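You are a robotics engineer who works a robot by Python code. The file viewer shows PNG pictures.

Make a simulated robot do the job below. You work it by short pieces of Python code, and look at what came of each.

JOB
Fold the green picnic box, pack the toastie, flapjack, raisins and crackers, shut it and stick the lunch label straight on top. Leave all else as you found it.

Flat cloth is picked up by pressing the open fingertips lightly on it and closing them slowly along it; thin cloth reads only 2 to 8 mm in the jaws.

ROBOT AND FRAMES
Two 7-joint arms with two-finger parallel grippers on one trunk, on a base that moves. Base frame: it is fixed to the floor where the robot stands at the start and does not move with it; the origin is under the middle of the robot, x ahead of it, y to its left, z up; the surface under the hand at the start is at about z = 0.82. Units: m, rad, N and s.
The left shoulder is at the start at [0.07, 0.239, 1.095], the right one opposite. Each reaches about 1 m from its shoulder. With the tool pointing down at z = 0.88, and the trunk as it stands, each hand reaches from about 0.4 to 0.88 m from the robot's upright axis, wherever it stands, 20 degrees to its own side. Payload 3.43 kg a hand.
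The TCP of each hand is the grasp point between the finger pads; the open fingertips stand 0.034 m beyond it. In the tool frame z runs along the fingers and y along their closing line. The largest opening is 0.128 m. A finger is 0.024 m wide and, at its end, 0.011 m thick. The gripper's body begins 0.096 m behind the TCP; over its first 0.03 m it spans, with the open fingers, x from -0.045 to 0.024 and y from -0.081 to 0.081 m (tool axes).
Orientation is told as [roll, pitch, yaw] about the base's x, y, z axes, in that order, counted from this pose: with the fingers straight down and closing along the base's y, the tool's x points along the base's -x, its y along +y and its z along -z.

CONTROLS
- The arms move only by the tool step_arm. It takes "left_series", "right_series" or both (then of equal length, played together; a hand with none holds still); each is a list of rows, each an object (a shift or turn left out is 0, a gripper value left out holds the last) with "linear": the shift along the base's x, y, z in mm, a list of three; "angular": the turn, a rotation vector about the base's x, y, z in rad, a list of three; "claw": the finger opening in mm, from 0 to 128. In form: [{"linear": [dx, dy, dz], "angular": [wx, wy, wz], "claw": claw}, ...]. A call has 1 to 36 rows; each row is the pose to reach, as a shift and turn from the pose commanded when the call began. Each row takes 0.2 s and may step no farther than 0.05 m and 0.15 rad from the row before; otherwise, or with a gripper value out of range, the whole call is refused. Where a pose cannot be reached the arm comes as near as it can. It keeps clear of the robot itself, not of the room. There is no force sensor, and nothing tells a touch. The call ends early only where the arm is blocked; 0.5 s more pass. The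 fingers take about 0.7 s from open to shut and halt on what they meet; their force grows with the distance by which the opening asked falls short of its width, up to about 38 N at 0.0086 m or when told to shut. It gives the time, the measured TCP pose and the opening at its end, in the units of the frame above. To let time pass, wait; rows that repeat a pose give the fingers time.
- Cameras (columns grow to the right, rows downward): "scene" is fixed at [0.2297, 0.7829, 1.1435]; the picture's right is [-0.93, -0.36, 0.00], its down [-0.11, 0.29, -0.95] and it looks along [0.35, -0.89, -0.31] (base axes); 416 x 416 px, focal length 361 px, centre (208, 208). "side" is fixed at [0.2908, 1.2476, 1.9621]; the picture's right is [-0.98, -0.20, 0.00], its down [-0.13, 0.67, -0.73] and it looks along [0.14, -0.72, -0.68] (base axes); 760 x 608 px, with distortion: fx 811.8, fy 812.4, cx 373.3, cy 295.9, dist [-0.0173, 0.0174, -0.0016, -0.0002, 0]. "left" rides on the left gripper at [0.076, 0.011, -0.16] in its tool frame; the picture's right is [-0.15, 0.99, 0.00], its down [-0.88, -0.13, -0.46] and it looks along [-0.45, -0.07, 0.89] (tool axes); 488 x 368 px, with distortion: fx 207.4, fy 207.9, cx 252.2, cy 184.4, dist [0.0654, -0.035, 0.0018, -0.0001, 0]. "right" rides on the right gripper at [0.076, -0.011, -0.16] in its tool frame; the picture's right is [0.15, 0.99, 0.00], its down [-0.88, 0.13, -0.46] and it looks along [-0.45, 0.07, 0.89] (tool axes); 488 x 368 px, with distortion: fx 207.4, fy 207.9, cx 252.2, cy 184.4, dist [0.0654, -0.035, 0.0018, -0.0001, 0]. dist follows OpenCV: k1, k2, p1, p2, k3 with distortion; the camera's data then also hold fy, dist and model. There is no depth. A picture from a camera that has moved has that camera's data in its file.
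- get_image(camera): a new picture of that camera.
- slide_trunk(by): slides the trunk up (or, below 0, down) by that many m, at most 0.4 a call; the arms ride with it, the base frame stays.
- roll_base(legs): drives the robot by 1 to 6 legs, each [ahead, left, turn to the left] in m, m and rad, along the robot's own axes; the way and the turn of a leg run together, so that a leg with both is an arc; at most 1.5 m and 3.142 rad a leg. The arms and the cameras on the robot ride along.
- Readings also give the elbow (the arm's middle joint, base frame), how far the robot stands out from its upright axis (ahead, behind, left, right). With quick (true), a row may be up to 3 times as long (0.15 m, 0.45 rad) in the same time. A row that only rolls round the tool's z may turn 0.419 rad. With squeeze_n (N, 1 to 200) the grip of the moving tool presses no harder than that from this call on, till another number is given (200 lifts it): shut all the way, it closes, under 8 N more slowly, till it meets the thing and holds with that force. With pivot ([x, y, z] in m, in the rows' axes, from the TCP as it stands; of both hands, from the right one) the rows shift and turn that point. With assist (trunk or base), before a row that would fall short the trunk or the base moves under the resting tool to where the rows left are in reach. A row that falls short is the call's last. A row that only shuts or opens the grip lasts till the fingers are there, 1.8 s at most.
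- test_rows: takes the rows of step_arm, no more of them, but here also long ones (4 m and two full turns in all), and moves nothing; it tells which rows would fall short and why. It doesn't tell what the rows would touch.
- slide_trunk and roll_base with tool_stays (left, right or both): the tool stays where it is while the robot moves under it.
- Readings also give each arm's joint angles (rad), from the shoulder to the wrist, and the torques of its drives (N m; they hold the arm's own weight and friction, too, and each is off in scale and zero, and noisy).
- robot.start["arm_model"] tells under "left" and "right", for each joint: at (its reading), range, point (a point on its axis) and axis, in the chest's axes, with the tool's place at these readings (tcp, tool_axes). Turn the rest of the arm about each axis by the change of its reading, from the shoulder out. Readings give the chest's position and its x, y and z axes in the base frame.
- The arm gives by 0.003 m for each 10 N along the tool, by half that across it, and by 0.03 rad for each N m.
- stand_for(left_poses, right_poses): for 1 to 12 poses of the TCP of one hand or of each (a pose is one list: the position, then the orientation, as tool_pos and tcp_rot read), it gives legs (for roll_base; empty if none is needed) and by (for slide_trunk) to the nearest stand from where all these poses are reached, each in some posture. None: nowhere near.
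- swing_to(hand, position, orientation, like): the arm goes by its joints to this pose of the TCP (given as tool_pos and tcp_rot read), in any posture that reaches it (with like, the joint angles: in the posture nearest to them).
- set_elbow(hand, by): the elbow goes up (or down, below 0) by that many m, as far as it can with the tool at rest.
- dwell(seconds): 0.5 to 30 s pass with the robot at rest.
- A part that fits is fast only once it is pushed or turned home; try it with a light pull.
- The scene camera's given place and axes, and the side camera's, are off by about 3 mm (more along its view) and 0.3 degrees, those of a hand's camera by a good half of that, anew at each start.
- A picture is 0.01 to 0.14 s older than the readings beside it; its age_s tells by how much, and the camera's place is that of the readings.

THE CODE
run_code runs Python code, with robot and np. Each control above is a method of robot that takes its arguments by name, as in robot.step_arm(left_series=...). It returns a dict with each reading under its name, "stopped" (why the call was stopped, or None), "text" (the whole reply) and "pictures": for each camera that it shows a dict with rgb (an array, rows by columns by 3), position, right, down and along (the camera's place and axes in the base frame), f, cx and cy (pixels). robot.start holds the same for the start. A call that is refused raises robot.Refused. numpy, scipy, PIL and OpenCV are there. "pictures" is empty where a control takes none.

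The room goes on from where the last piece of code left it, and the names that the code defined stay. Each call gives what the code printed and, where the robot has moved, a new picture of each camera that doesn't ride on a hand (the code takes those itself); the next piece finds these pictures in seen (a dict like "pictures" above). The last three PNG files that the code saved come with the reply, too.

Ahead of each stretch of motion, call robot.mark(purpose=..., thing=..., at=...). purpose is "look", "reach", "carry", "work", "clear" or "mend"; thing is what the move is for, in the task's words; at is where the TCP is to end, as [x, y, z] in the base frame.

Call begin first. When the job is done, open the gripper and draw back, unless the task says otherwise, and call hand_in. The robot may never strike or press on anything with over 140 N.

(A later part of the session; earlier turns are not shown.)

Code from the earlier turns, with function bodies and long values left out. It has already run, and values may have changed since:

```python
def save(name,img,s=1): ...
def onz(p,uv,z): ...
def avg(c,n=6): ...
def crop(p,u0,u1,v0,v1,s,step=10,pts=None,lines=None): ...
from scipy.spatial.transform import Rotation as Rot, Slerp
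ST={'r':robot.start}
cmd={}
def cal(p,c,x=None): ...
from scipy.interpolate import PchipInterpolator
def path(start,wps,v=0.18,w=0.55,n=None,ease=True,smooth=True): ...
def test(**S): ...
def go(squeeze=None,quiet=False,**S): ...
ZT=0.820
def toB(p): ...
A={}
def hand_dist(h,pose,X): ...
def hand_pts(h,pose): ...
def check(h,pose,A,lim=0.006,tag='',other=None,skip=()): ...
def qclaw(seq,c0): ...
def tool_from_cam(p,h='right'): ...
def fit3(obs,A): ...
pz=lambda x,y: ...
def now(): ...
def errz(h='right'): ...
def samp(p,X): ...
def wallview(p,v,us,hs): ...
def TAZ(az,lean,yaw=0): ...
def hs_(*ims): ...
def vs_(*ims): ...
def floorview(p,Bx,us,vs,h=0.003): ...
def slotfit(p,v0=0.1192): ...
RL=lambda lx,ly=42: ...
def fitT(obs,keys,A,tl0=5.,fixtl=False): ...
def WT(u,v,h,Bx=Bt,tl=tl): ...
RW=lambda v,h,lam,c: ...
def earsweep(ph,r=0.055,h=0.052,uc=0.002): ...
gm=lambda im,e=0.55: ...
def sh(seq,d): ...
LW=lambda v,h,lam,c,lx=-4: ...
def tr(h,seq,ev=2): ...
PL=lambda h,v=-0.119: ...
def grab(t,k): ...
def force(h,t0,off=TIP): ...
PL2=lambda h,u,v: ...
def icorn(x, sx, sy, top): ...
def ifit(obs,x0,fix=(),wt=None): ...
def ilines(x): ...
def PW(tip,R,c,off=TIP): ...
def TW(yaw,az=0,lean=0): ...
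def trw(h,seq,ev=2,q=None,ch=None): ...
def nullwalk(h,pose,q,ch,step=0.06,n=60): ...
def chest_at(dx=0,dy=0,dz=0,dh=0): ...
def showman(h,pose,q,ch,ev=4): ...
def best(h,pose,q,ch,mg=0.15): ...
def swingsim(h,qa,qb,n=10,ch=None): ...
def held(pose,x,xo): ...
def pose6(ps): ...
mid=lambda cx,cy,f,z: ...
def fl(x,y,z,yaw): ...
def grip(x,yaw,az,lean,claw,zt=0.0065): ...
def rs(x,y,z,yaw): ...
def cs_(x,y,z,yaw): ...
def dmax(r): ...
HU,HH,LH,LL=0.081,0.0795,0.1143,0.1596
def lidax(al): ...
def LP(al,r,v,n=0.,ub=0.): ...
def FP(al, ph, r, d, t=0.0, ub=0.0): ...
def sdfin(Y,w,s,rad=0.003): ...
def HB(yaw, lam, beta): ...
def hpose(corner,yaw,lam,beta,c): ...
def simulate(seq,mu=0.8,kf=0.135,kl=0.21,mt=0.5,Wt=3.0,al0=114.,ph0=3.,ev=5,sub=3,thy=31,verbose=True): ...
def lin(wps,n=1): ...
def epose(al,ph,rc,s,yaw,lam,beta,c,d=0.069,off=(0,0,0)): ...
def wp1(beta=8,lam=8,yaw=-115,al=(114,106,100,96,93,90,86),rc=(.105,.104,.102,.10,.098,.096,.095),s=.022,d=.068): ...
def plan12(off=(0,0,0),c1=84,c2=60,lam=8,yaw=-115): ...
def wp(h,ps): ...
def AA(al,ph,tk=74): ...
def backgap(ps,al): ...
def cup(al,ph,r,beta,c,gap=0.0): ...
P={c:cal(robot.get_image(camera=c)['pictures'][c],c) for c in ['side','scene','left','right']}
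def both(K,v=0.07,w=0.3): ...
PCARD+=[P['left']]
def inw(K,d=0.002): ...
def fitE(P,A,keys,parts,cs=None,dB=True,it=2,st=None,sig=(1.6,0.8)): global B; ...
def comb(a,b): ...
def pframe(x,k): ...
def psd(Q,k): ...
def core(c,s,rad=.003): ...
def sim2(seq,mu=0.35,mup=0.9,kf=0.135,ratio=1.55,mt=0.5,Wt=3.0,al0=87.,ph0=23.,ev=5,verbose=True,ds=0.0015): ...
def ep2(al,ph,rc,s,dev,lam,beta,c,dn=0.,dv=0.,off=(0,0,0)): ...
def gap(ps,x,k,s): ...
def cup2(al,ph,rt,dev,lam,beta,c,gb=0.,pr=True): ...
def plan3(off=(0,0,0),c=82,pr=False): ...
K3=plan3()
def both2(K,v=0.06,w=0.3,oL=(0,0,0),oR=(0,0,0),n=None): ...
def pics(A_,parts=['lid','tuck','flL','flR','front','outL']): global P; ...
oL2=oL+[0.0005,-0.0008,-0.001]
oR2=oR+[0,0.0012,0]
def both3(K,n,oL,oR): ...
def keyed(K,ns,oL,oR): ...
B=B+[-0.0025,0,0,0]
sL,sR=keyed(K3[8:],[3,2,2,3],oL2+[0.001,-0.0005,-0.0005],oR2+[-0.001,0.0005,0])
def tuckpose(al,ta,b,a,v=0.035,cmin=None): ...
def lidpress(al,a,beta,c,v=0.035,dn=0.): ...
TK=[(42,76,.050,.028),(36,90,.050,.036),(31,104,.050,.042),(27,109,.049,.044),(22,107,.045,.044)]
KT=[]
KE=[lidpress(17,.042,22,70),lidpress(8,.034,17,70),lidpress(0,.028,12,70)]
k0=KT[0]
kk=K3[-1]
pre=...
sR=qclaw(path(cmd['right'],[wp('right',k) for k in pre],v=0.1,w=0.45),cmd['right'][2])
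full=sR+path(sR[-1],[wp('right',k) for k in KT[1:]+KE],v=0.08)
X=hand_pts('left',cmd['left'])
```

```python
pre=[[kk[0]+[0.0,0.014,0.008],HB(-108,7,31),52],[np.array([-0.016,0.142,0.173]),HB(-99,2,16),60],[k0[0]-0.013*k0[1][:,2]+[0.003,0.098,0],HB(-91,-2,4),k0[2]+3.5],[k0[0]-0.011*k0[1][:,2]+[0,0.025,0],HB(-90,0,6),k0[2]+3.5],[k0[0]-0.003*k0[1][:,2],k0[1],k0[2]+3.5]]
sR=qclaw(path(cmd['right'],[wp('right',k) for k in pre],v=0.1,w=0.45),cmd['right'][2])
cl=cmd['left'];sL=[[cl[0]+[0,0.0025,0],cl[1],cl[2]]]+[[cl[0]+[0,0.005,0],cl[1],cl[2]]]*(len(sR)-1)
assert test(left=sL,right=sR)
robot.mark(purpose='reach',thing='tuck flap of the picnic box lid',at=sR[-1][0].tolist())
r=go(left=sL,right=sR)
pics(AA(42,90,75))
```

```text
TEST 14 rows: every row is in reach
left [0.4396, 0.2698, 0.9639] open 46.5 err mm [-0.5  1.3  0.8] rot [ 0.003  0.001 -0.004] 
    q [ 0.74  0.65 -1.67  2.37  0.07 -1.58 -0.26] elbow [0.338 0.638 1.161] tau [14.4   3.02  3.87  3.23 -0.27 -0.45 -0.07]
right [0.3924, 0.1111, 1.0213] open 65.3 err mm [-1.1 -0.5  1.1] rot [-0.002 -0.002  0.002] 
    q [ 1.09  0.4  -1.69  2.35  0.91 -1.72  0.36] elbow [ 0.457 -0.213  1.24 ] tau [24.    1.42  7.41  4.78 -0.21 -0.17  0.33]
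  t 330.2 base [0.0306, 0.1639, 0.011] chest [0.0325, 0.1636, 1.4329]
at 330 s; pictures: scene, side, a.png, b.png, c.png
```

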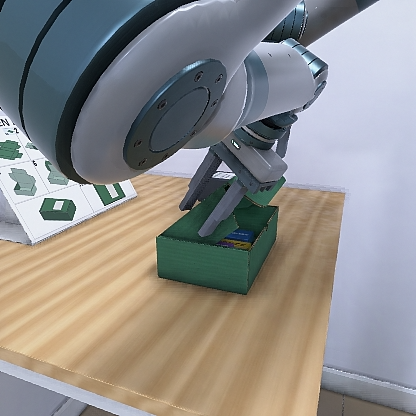

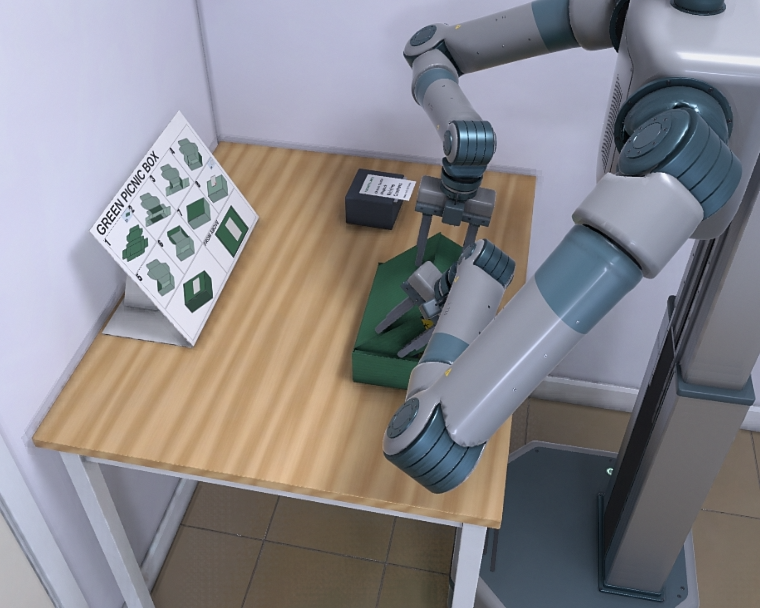

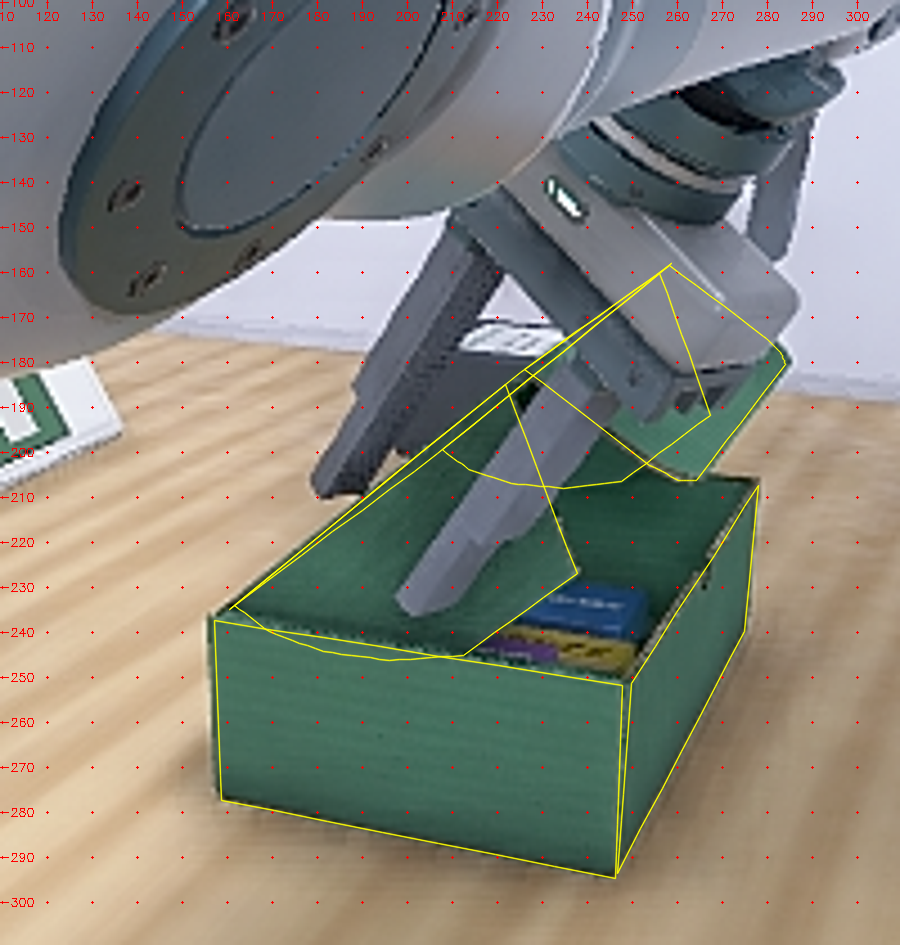

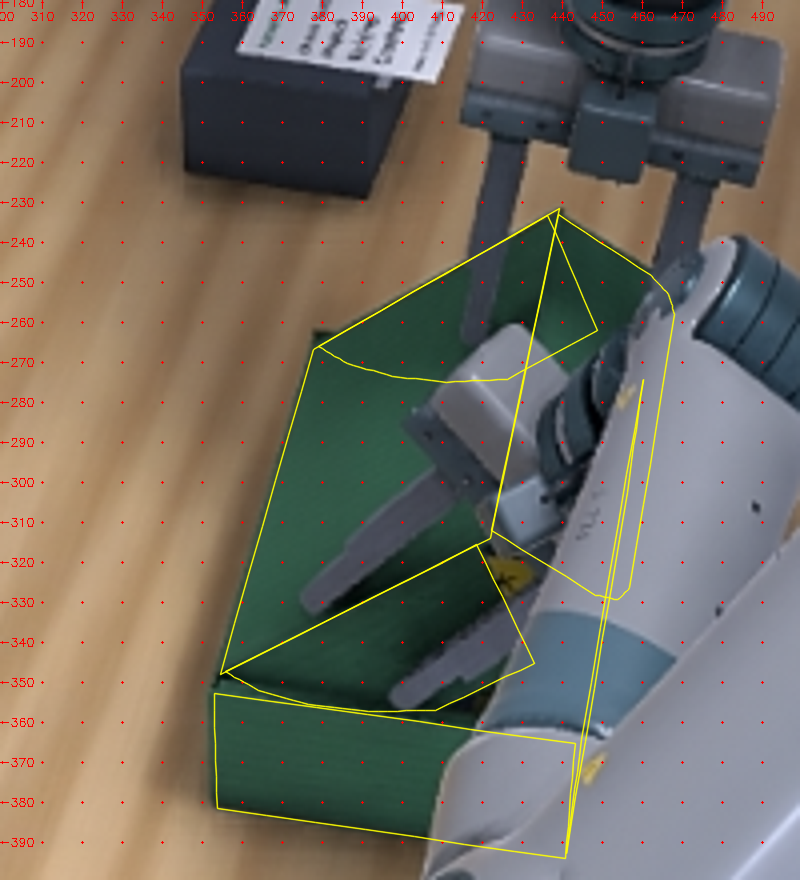

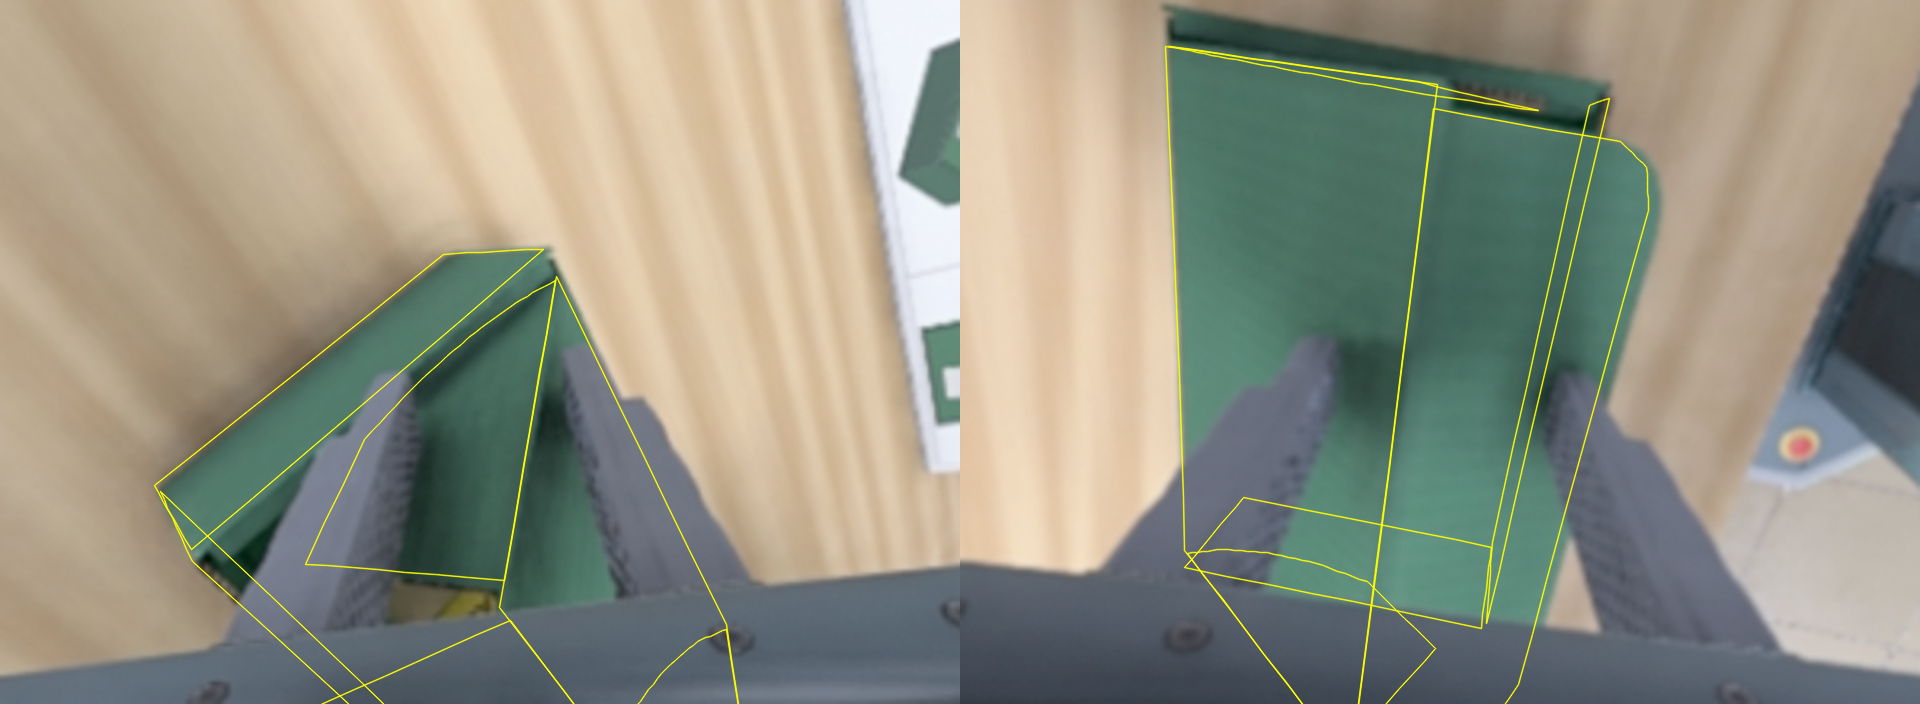

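```python
def keyed1(h,K,ns,o=(0,0,0),hold=+1):
    Ks=[cmd[h]]+sh([wp(h,k) for k in K],o);T=np.r_[0,np.cumsum(ns)];fp=PchipInterpolator(T,np.array([k[0] for k in Ks]));sl=Slerp(T,Rot.from_matrix([k[1] for k in Ks]))
    s=[[fp(t),sl(t).as_matrix(),float(np.interp(t,T,[k[2] for k in Ks]))] for t in range(1,T[-1]+1)];q=qclaw(s,cmd[h][2]);sg=(1 if h=='left' else -1)*hold
    return [[a[0]+sg*a[1][:,1]*(a[2]-b[2])/2000,a[1],a[2]] for a,b in zip(q,s)]
oR=np.array([0.0005,0.0005,-0.001])
KT2=[KT[0],KT[1],KT[2],tuckpose(29,108,.049,.043)[0]]
sR=keyed1('right',KT2,[2,3,3,2],oR)
cl=cmd['left'];LW=[np.array([0.54,0.34,1.02]),TW(-105,150,12),0.]
sL=[cl,cl]+path(cl,[[cl[0]+[0.002,0.035,0.008],cl[1],cl[2]],[cl[0]+[0.04,0.065,0.035],Slerp([0,1],Rot.from_matrix([cl[1],LW[1]]))(0.5).as_matrix(),30],LW],n=8);sL=qclaw(sL,cl[2])
for x in sL: check('left',x,AA(42,90,75),0.01,'L %.0f'%x[2])
print([round(s[2],1) for s in sR])
assert test(left=sL,right=sR)
robot.mark(purpose='work',thing='tuck flap of the picnic box lid',at=sR[-1][0].tolist())
r=go(left=sL,right=sR)
pics(AA(29,90,108))
```

```text
L 46 tip+/lid 1.4; fing+/lid 8.4; tip+/flL 5.2; tip-/flL 0.3; fing-/flL 3.4
L 46 tip+/lid 1.4; fing+/lid 8.4; tip+/flL 5.2; tip-/flL 0.3; fing-/flL 3.4
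L 46 tip+/lid 2.9; tip+/flL 2.8
L 46 clear
L 40 clear
L 34 clear
L 27 clear
L 16 clear
L 5 clear
L 0 clear
[65.2, 65.2, 65.2, 65.2, 65.2, 60.6, 60.6, 60.6, 56.8, 56.8]
TEST 10 rows: every row is in reach
left [0.5389, 0.3418, 1.019] open 0.0 err mm [-1.1  1.8 -1. ] rot [-0.003 -0.002  0.   ] 
    q [ 1.06  0.78 -1.47  2.13  0.97 -1.39 -0.49] elbow [0.382 0.683 1.279] tau [23.31  4.19  7.42  1.65 -0.34 -0.41 -0.03]
right [0.3826, 0.1111, 0.973] open 57.3 err mm [-3.2 -1.   1.9] rot [-0.004 -0.001  0.   ] 
    q [ 0.96  0.32 -1.98  2.38  0.29 -1.9   0.49] elbow [ 0.431 -0.179  1.183] tau [20.54  1.86  6.33  5.01 -0.19 -0.07  0.2 ]
  t 332.8 base [0.0306, 0.1639, 0.011] chest [0.0333, 0.165, 1.434]
at 333 s; pictures: scene, side, a.png, b.png, c.png
```

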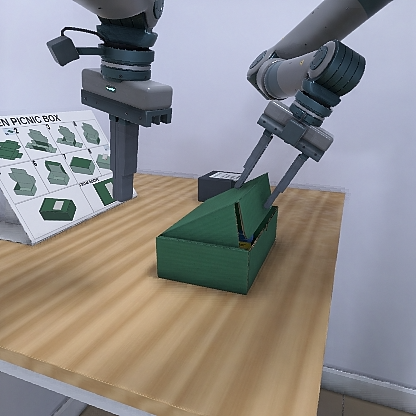

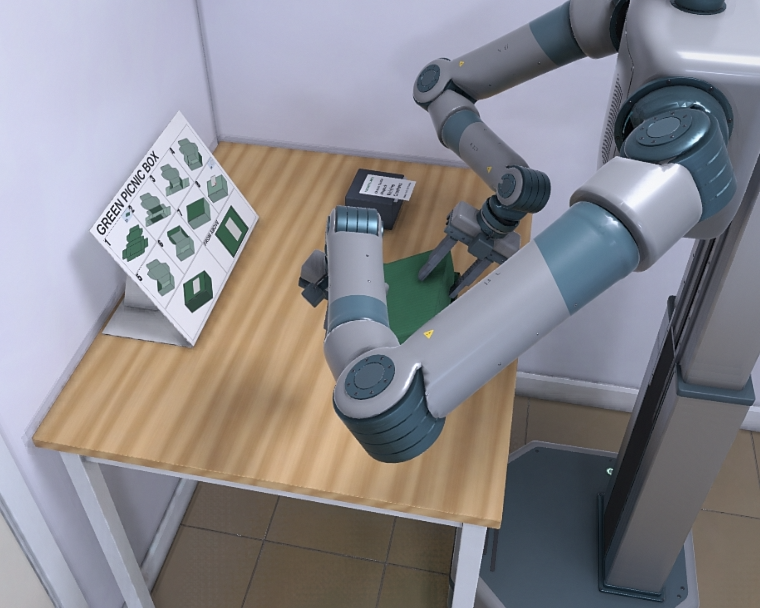

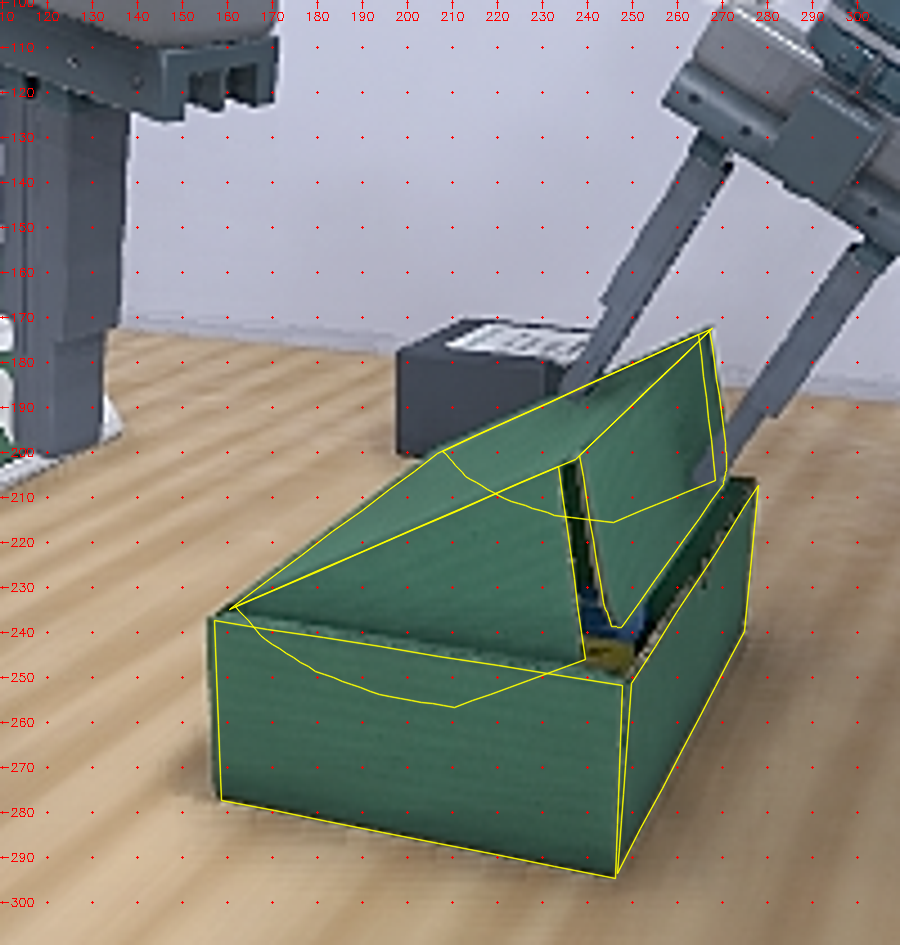

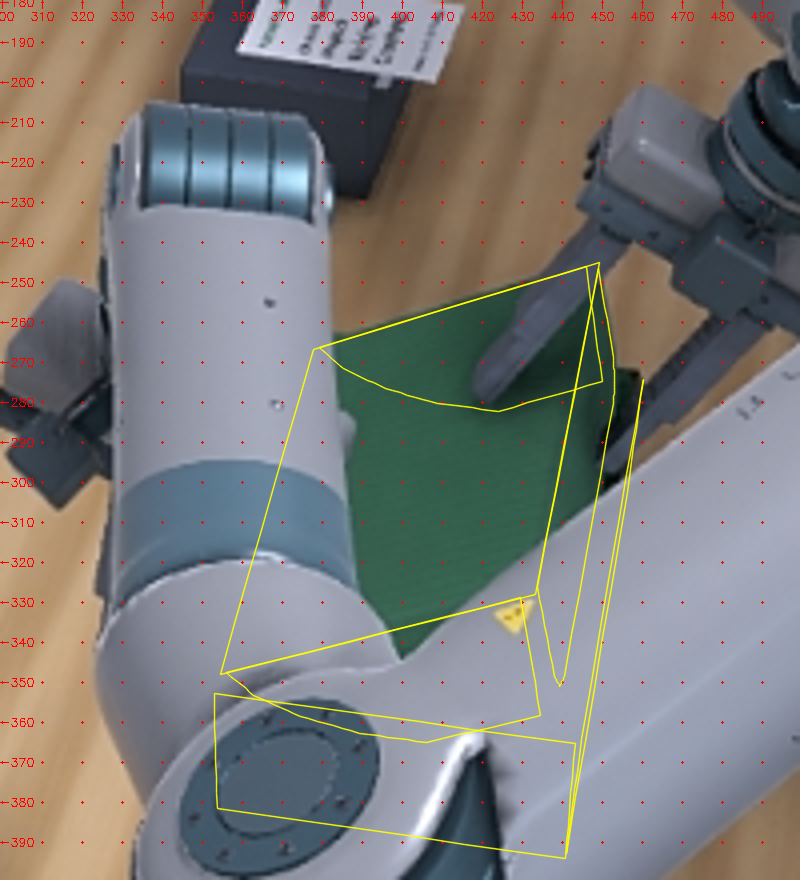

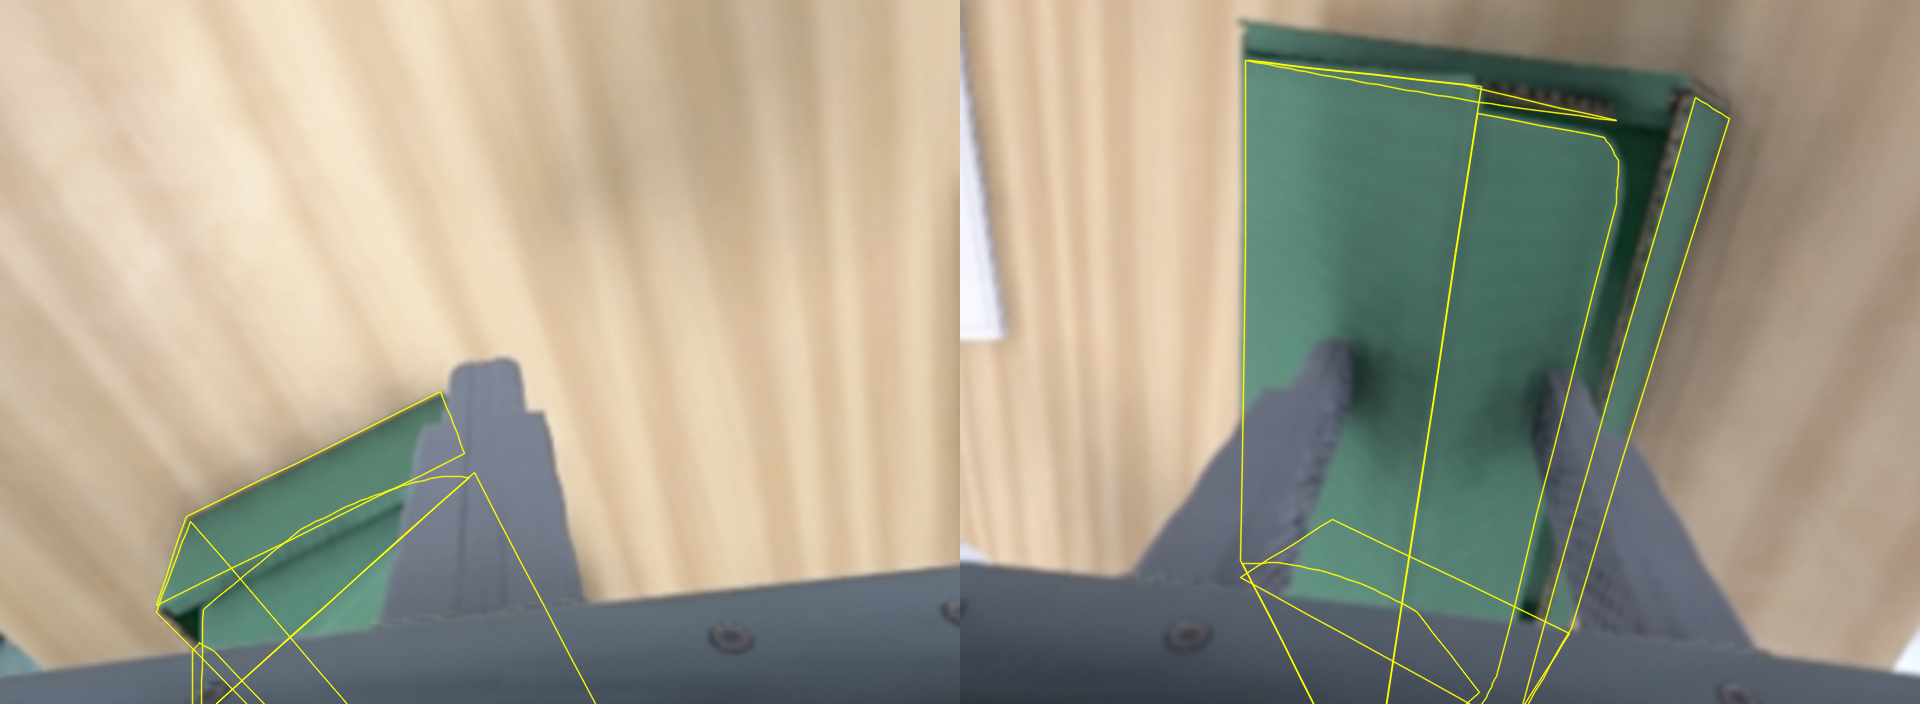

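```python
A.update(AA(29,90,107))
P['right']=cal(avg('right',6),'right');P['scene']=cal(avg('scene',6),'scene')
save('a.png',crop({**P['right'],'rgb':gm(P['right']['rgb'],.6)},250,360,50,170,9));save('b.png',crop({**P['scene'],'rgb':gm(P['scene']['rgb'],.6)},225,290,165,265,10))
```

```text
at 333 s; pictures: a.png, b.png
```

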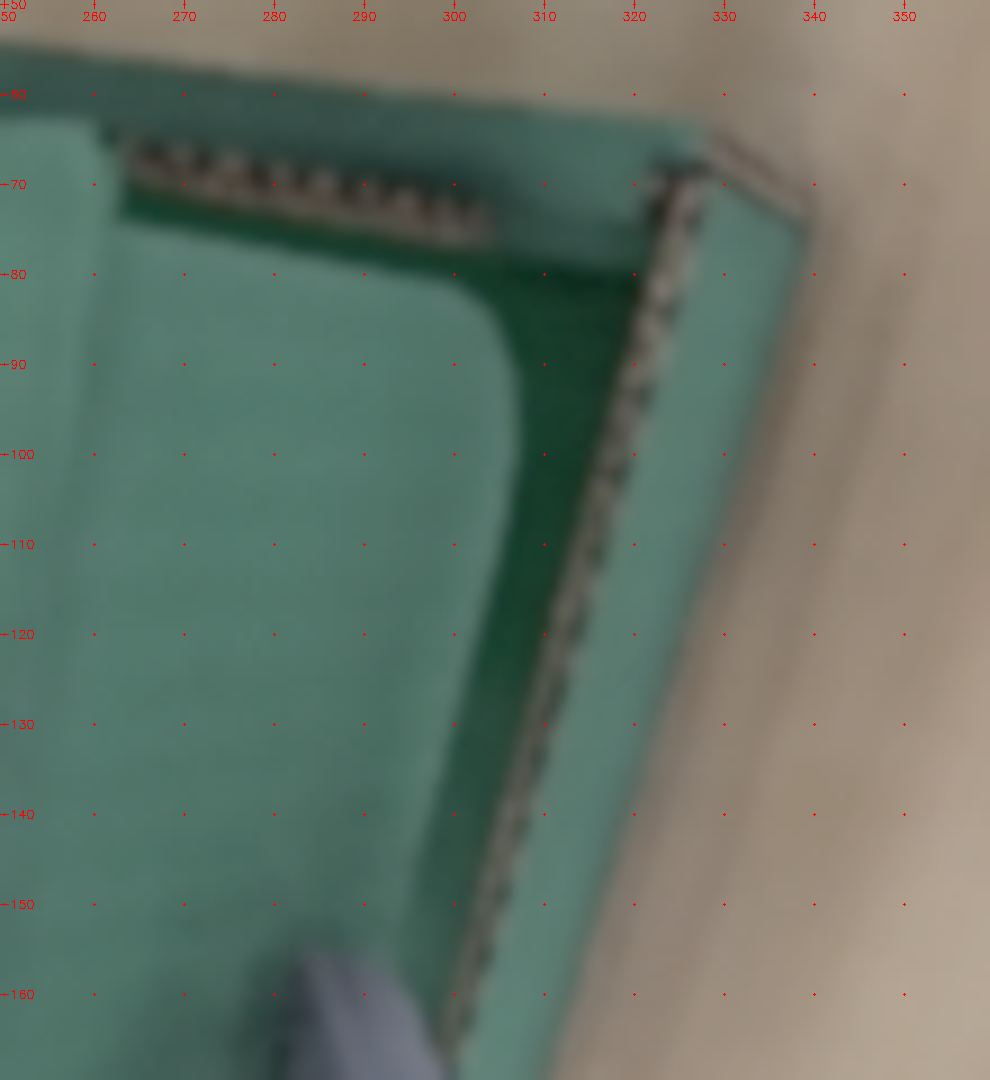

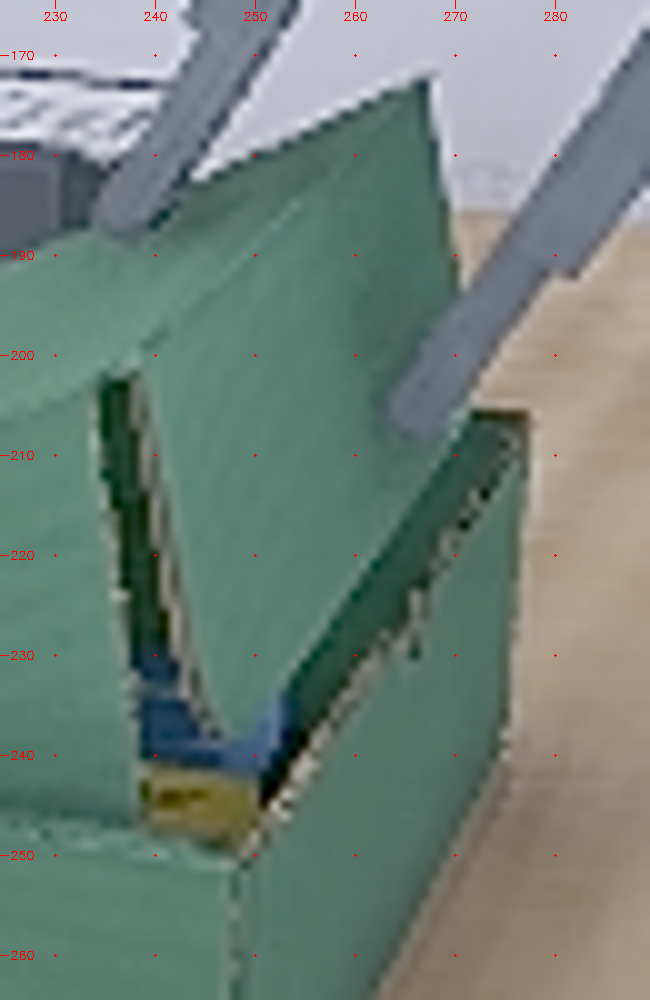

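```python
pr=P['right'];ps=P['scene']
for nm,uvs,hs in (('tuck',[(306.3,105),(299.5,130)],(0.085,0.088,0.091)),('wall in',[(315.0,105),(306.3,130),(321.5,80)],(0.079,0.081))):
    for h_ in hs: print(nm,h_,[toB(onz(pr,uv,ZT+h_)).round(4).tolist() for uv in uvs])
for h_ in (0.085,0.088,0.091): print('scene tuck',h_,[toB(onz(ps,uv,ZT+h_)).round(4).tolist() for uv in [(251,236),(260,223.3),(269,210)]])
for h_ in (0.079,0.081): print('scene wall',h_,[toB(onz(ps,uv,ZT+h_)).round(4).tolist() for uv in [(252,245.5),(274.5,210)]])
```

```text
tuck 0.085 [[-0.074, -0.0919, 0.085], [-0.0737, -0.0683, 0.085]]
tuck 0.088 [[-0.0748, -0.0922, 0.088], [-0.0746, -0.0689, 0.088]]
tuck 0.091 [[-0.0756, -0.0924, 0.091], [-0.0754, -0.0695, 0.091]]
wall in 0.079 [[-0.0806, -0.093, 0.079], [-0.0789, -0.0689, 0.079], [-0.0801, -0.1142, 0.079]]
wall in 0.081 [[-0.081, -0.0931, 0.081], [-0.0794, -0.0692, 0.081], [-0.0805, -0.1141, 0.081]]
scene tuck 0.085 [[-0.0734, 0.0753, 0.085], [-0.0736, 0.0082, 0.085], [-0.0731, -0.0771, 0.085]]
scene tuck 0.088 [[-0.0751, 0.0824, 0.088], [-0.0753, 0.0162, 0.088], [-0.0748, -0.068, 0.088]]
scene tuck 0.091 [[-0.0768, 0.0895, 0.091], [-0.077, 0.0241, 0.091], [-0.0765, -0.059, 0.091]]
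scene wall 0.079 [[-0.0818, 0.1005, 0.079], [-0.0807, -0.0995, 0.079]]
scene wall 0.081 [[-0.0829, 0.1049, 0.081], [-0.0817, -0.0934, 0.081]]
at 333 s; pictures: none, as the robot has not moved
```

```python
oR=np.array([0.003,0.0008,-0.0015])
sR=keyed1('right',[KT[3],KT[4]],[1,2],oR);print([round(s[2],1) for s in sR])
robot.mark(purpose='work',thing='tuck flap of the picnic box lid',at=sR[-1][0].tolist())
r=go(right=sR)
pics(AA(22,90,107))
```

```text
[56.8, 56.8, 56.8]
left [0.5393, 0.3418, 1.0187] open 0.0 err mm [-0.7  1.8 -1.3] rot [-0.001 -0.004  0.002] 
    q [ 1.06  0.78 -1.47  2.13  0.97 -1.39 -0.49] elbow [0.382 0.683 1.279] tau [22.74  3.81  6.63  2.56 -0.19 -0.67  0.06]
right [0.382, 0.1125, 0.9583] open 57.3 err mm [-1.2  0.2  2. ] rot [-0.005 -0.005  0.   ] 
    q [ 0.93  0.31 -2.03  2.35  0.2  -1.91  0.5 ] elbow [ 0.426 -0.177  1.174] tau [18.9   0.25  4.41  6.   -0.08  0.29  0.22]
  t 333.9 base [0.0306, 0.1638, 0.011] chest [0.0338, 0.1649, 1.4339]
at 334 s; pictures: scene, side, a.png, b.png, c.png
```

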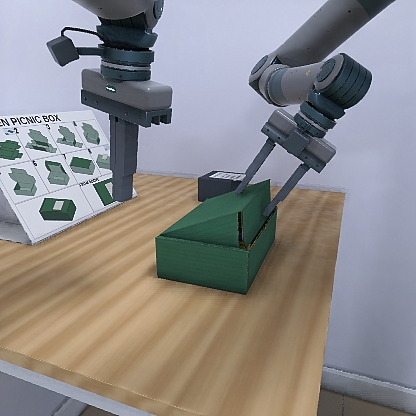

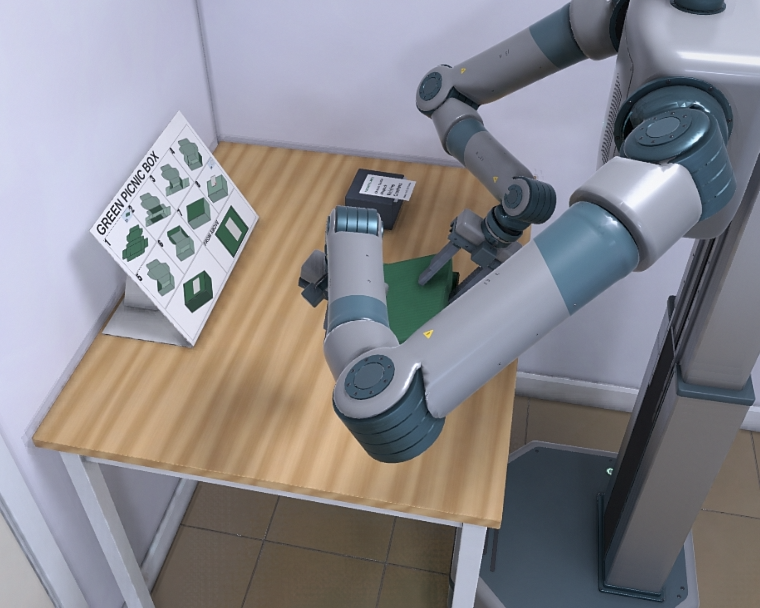

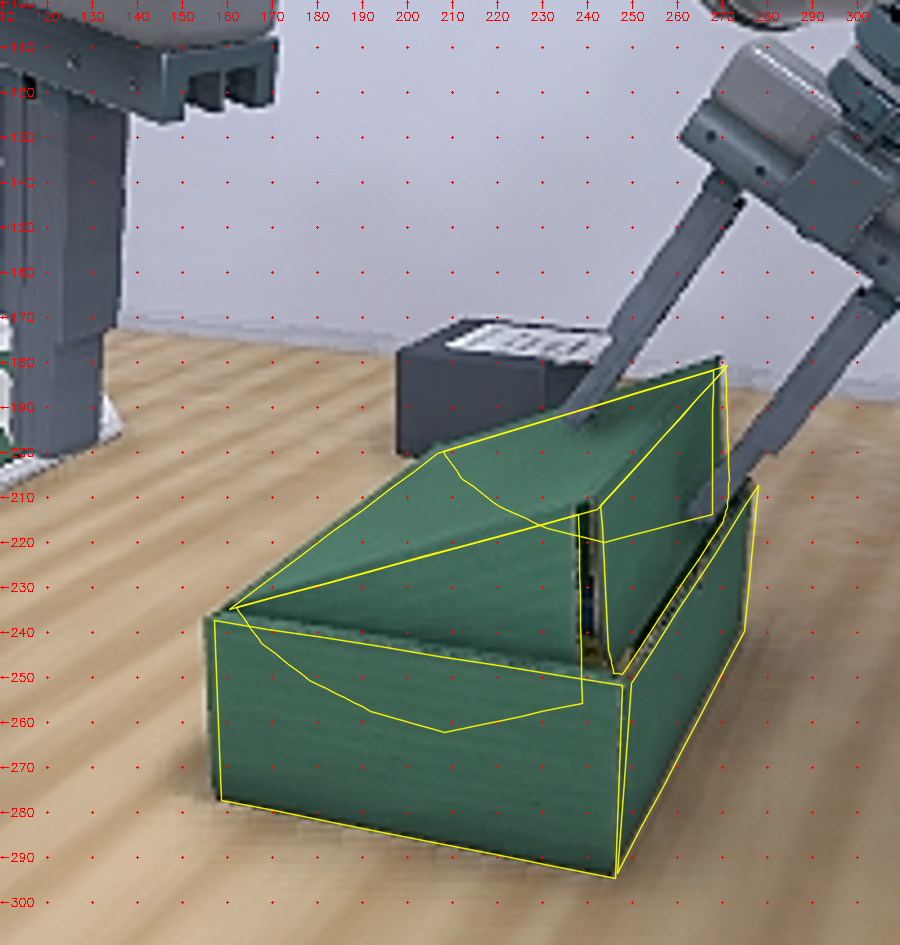

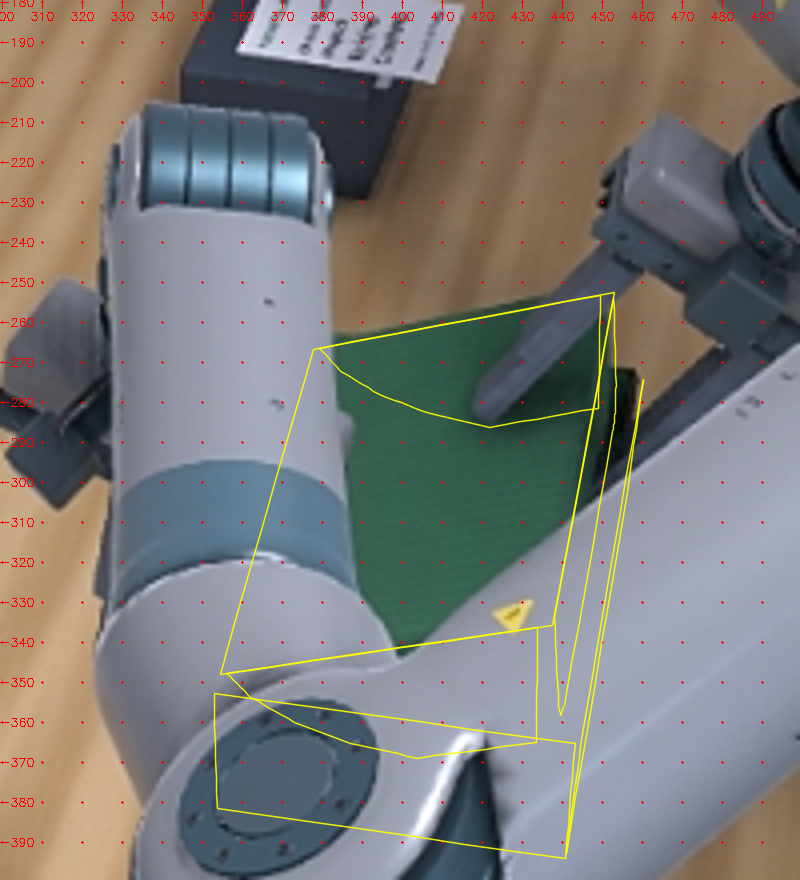

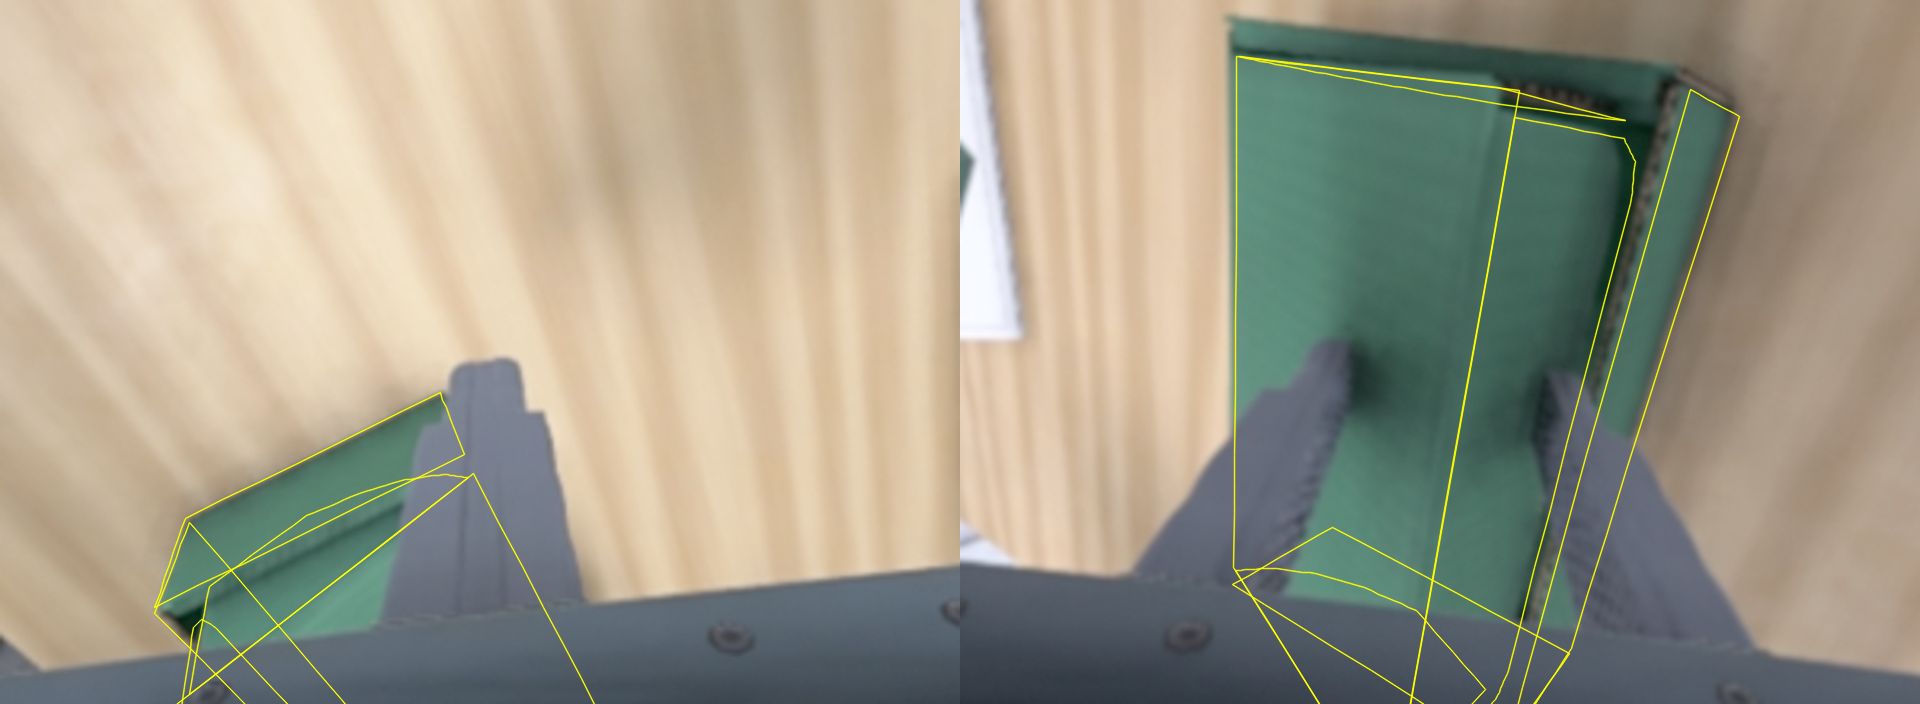

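```python
B=B+[0.0015,0,0,0]
KE=[lidpress(21,.043,25,68),lidpress(15,.039,20,72),lidpress(7,.033,15,72),lidpress(0,.027,11,72,dn=0.002)]
sR=keyed1('right',KE,[2,2,2,3],np.array([0.0012,0.0,-0.002]),hold=-1)
for x,al in zip(sR,(22,21,18,15,11,7,4,2,0)): check('right',x,AA(al,90,98),0.012,'%.0f'%x[2],skip=('tuck',))
t_free=np.array(ST['r']['right_joint torques'])
robot.mark(purpose='work',thing='lid of the picnic box',at=sR[-1][0].tolist())
r=go(right=sR)
pics(AA(0,90,90),['lid','front','outL'])
```

```text
62 tip+/front 8.8; tip-/lid 0.9
68 tip-/lid -0.6
68 tip-/lid 1.5
72 tip-/lid -0.4
72 tip-/lid 0.7
72 tip-/lid -0.2
72 tip-/lid 0.2
72 tip-/lid -1.4
72 tip-/lid -1.9
left [0.5392, 0.3417, 1.0188] open 0.0 err mm [-0.8  1.7 -1.2] rot [-0.001 -0.004  0.002] 
    q [ 1.06  0.78 -1.47  2.13  0.97 -1.39 -0.49] elbow [0.382 0.683 1.279] tau [23.06  3.61  6.81  1.51 -0.3  -0.67 -0.08]
right [0.351, 0.1106, 0.9259] open 71.9 err mm [-1.5 -0.6  2.9] rot [ 0.    -0.007  0.001] 
    q [ 0.92  0.38 -1.9   2.28  0.57 -1.66  0.41] elbow [ 0.42  -0.207  1.18 ] tau [20.61  2.96  6.31  5.69  0.29  0.25  0.31]
  t 336.3 base [0.0306, 0.1638, 0.011] chest [0.0338, 0.1647, 1.4336]
at 336 s; pictures: scene, side, a.png, b.png, c.png
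```

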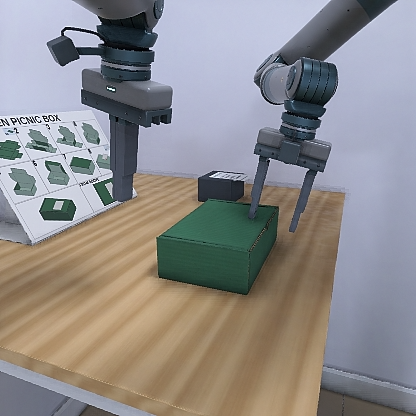

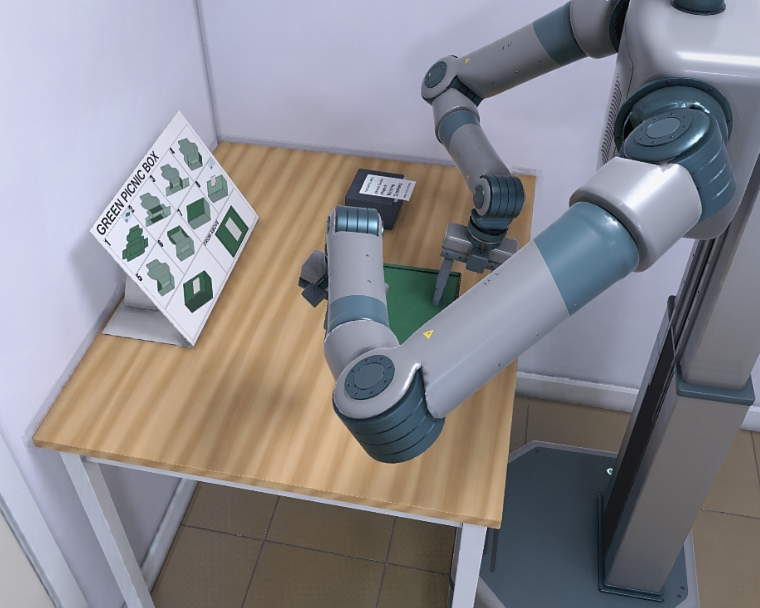

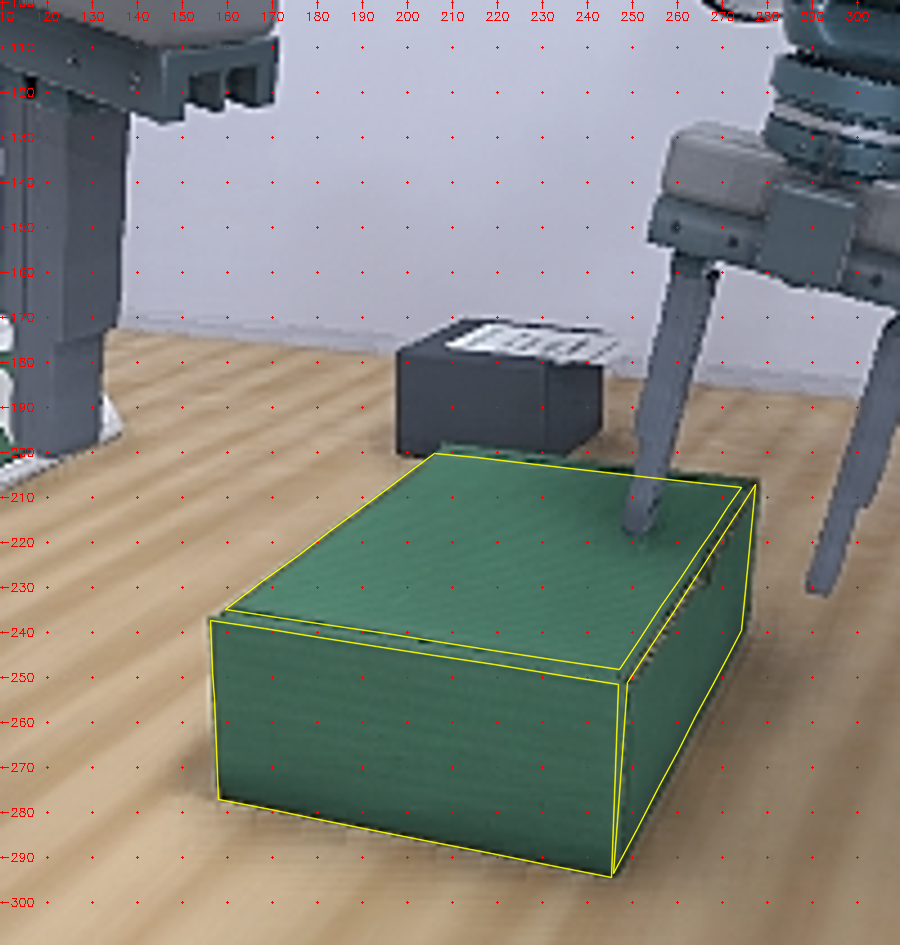

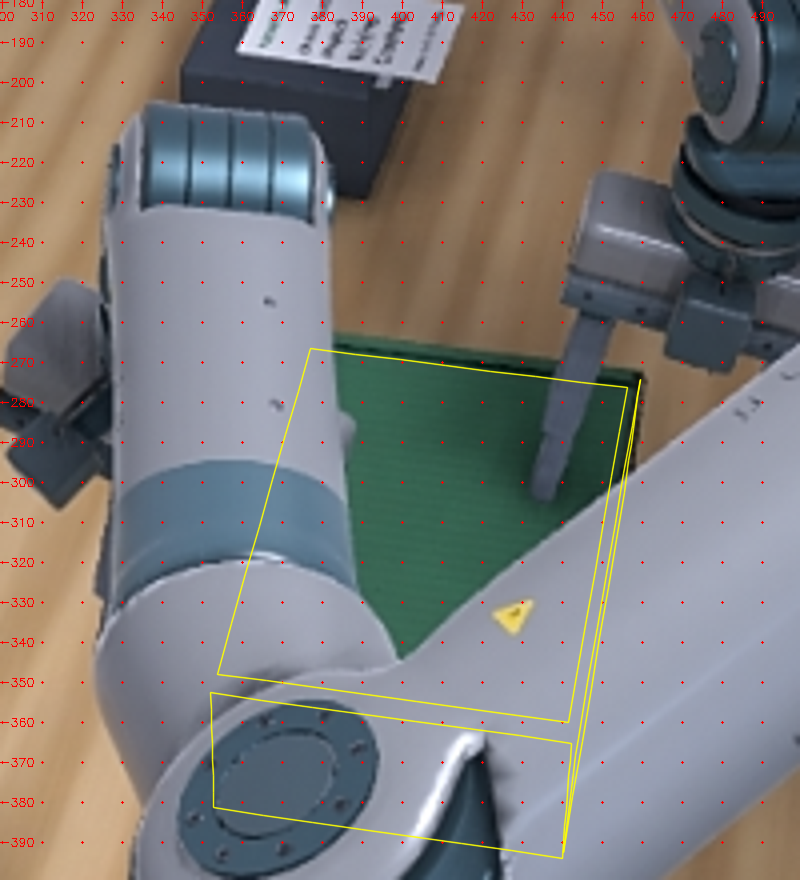

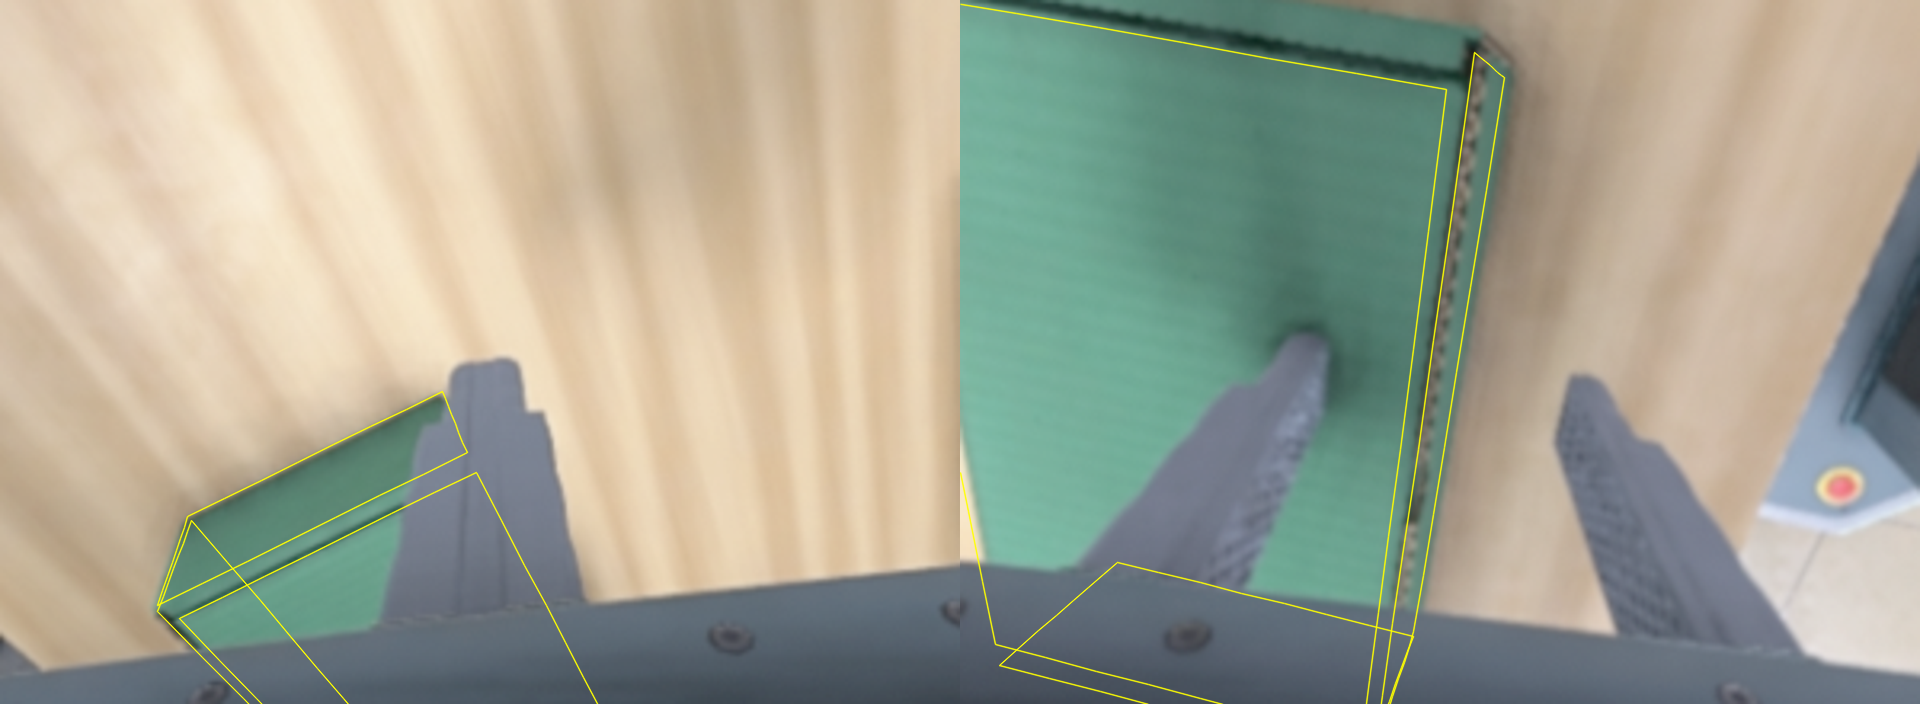

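```python
S_=cal(avg('side',8),'side');C_=cal(avg('scene',8),'scene')
save('a.png',np.hstack([crop(S_,335,430,160,235,10)[:750],crop(C_,190,260,160,210,15)[:750]]))
pc=PCARD[2];save('b.png',np.hstack([crop(PCARD[2],395,488,130,225,10),crop(PCARD[0],110,220,0,95,10)[:950,:1040]]))
```

```text
at 336 s; pictures: a.png, b.png
```

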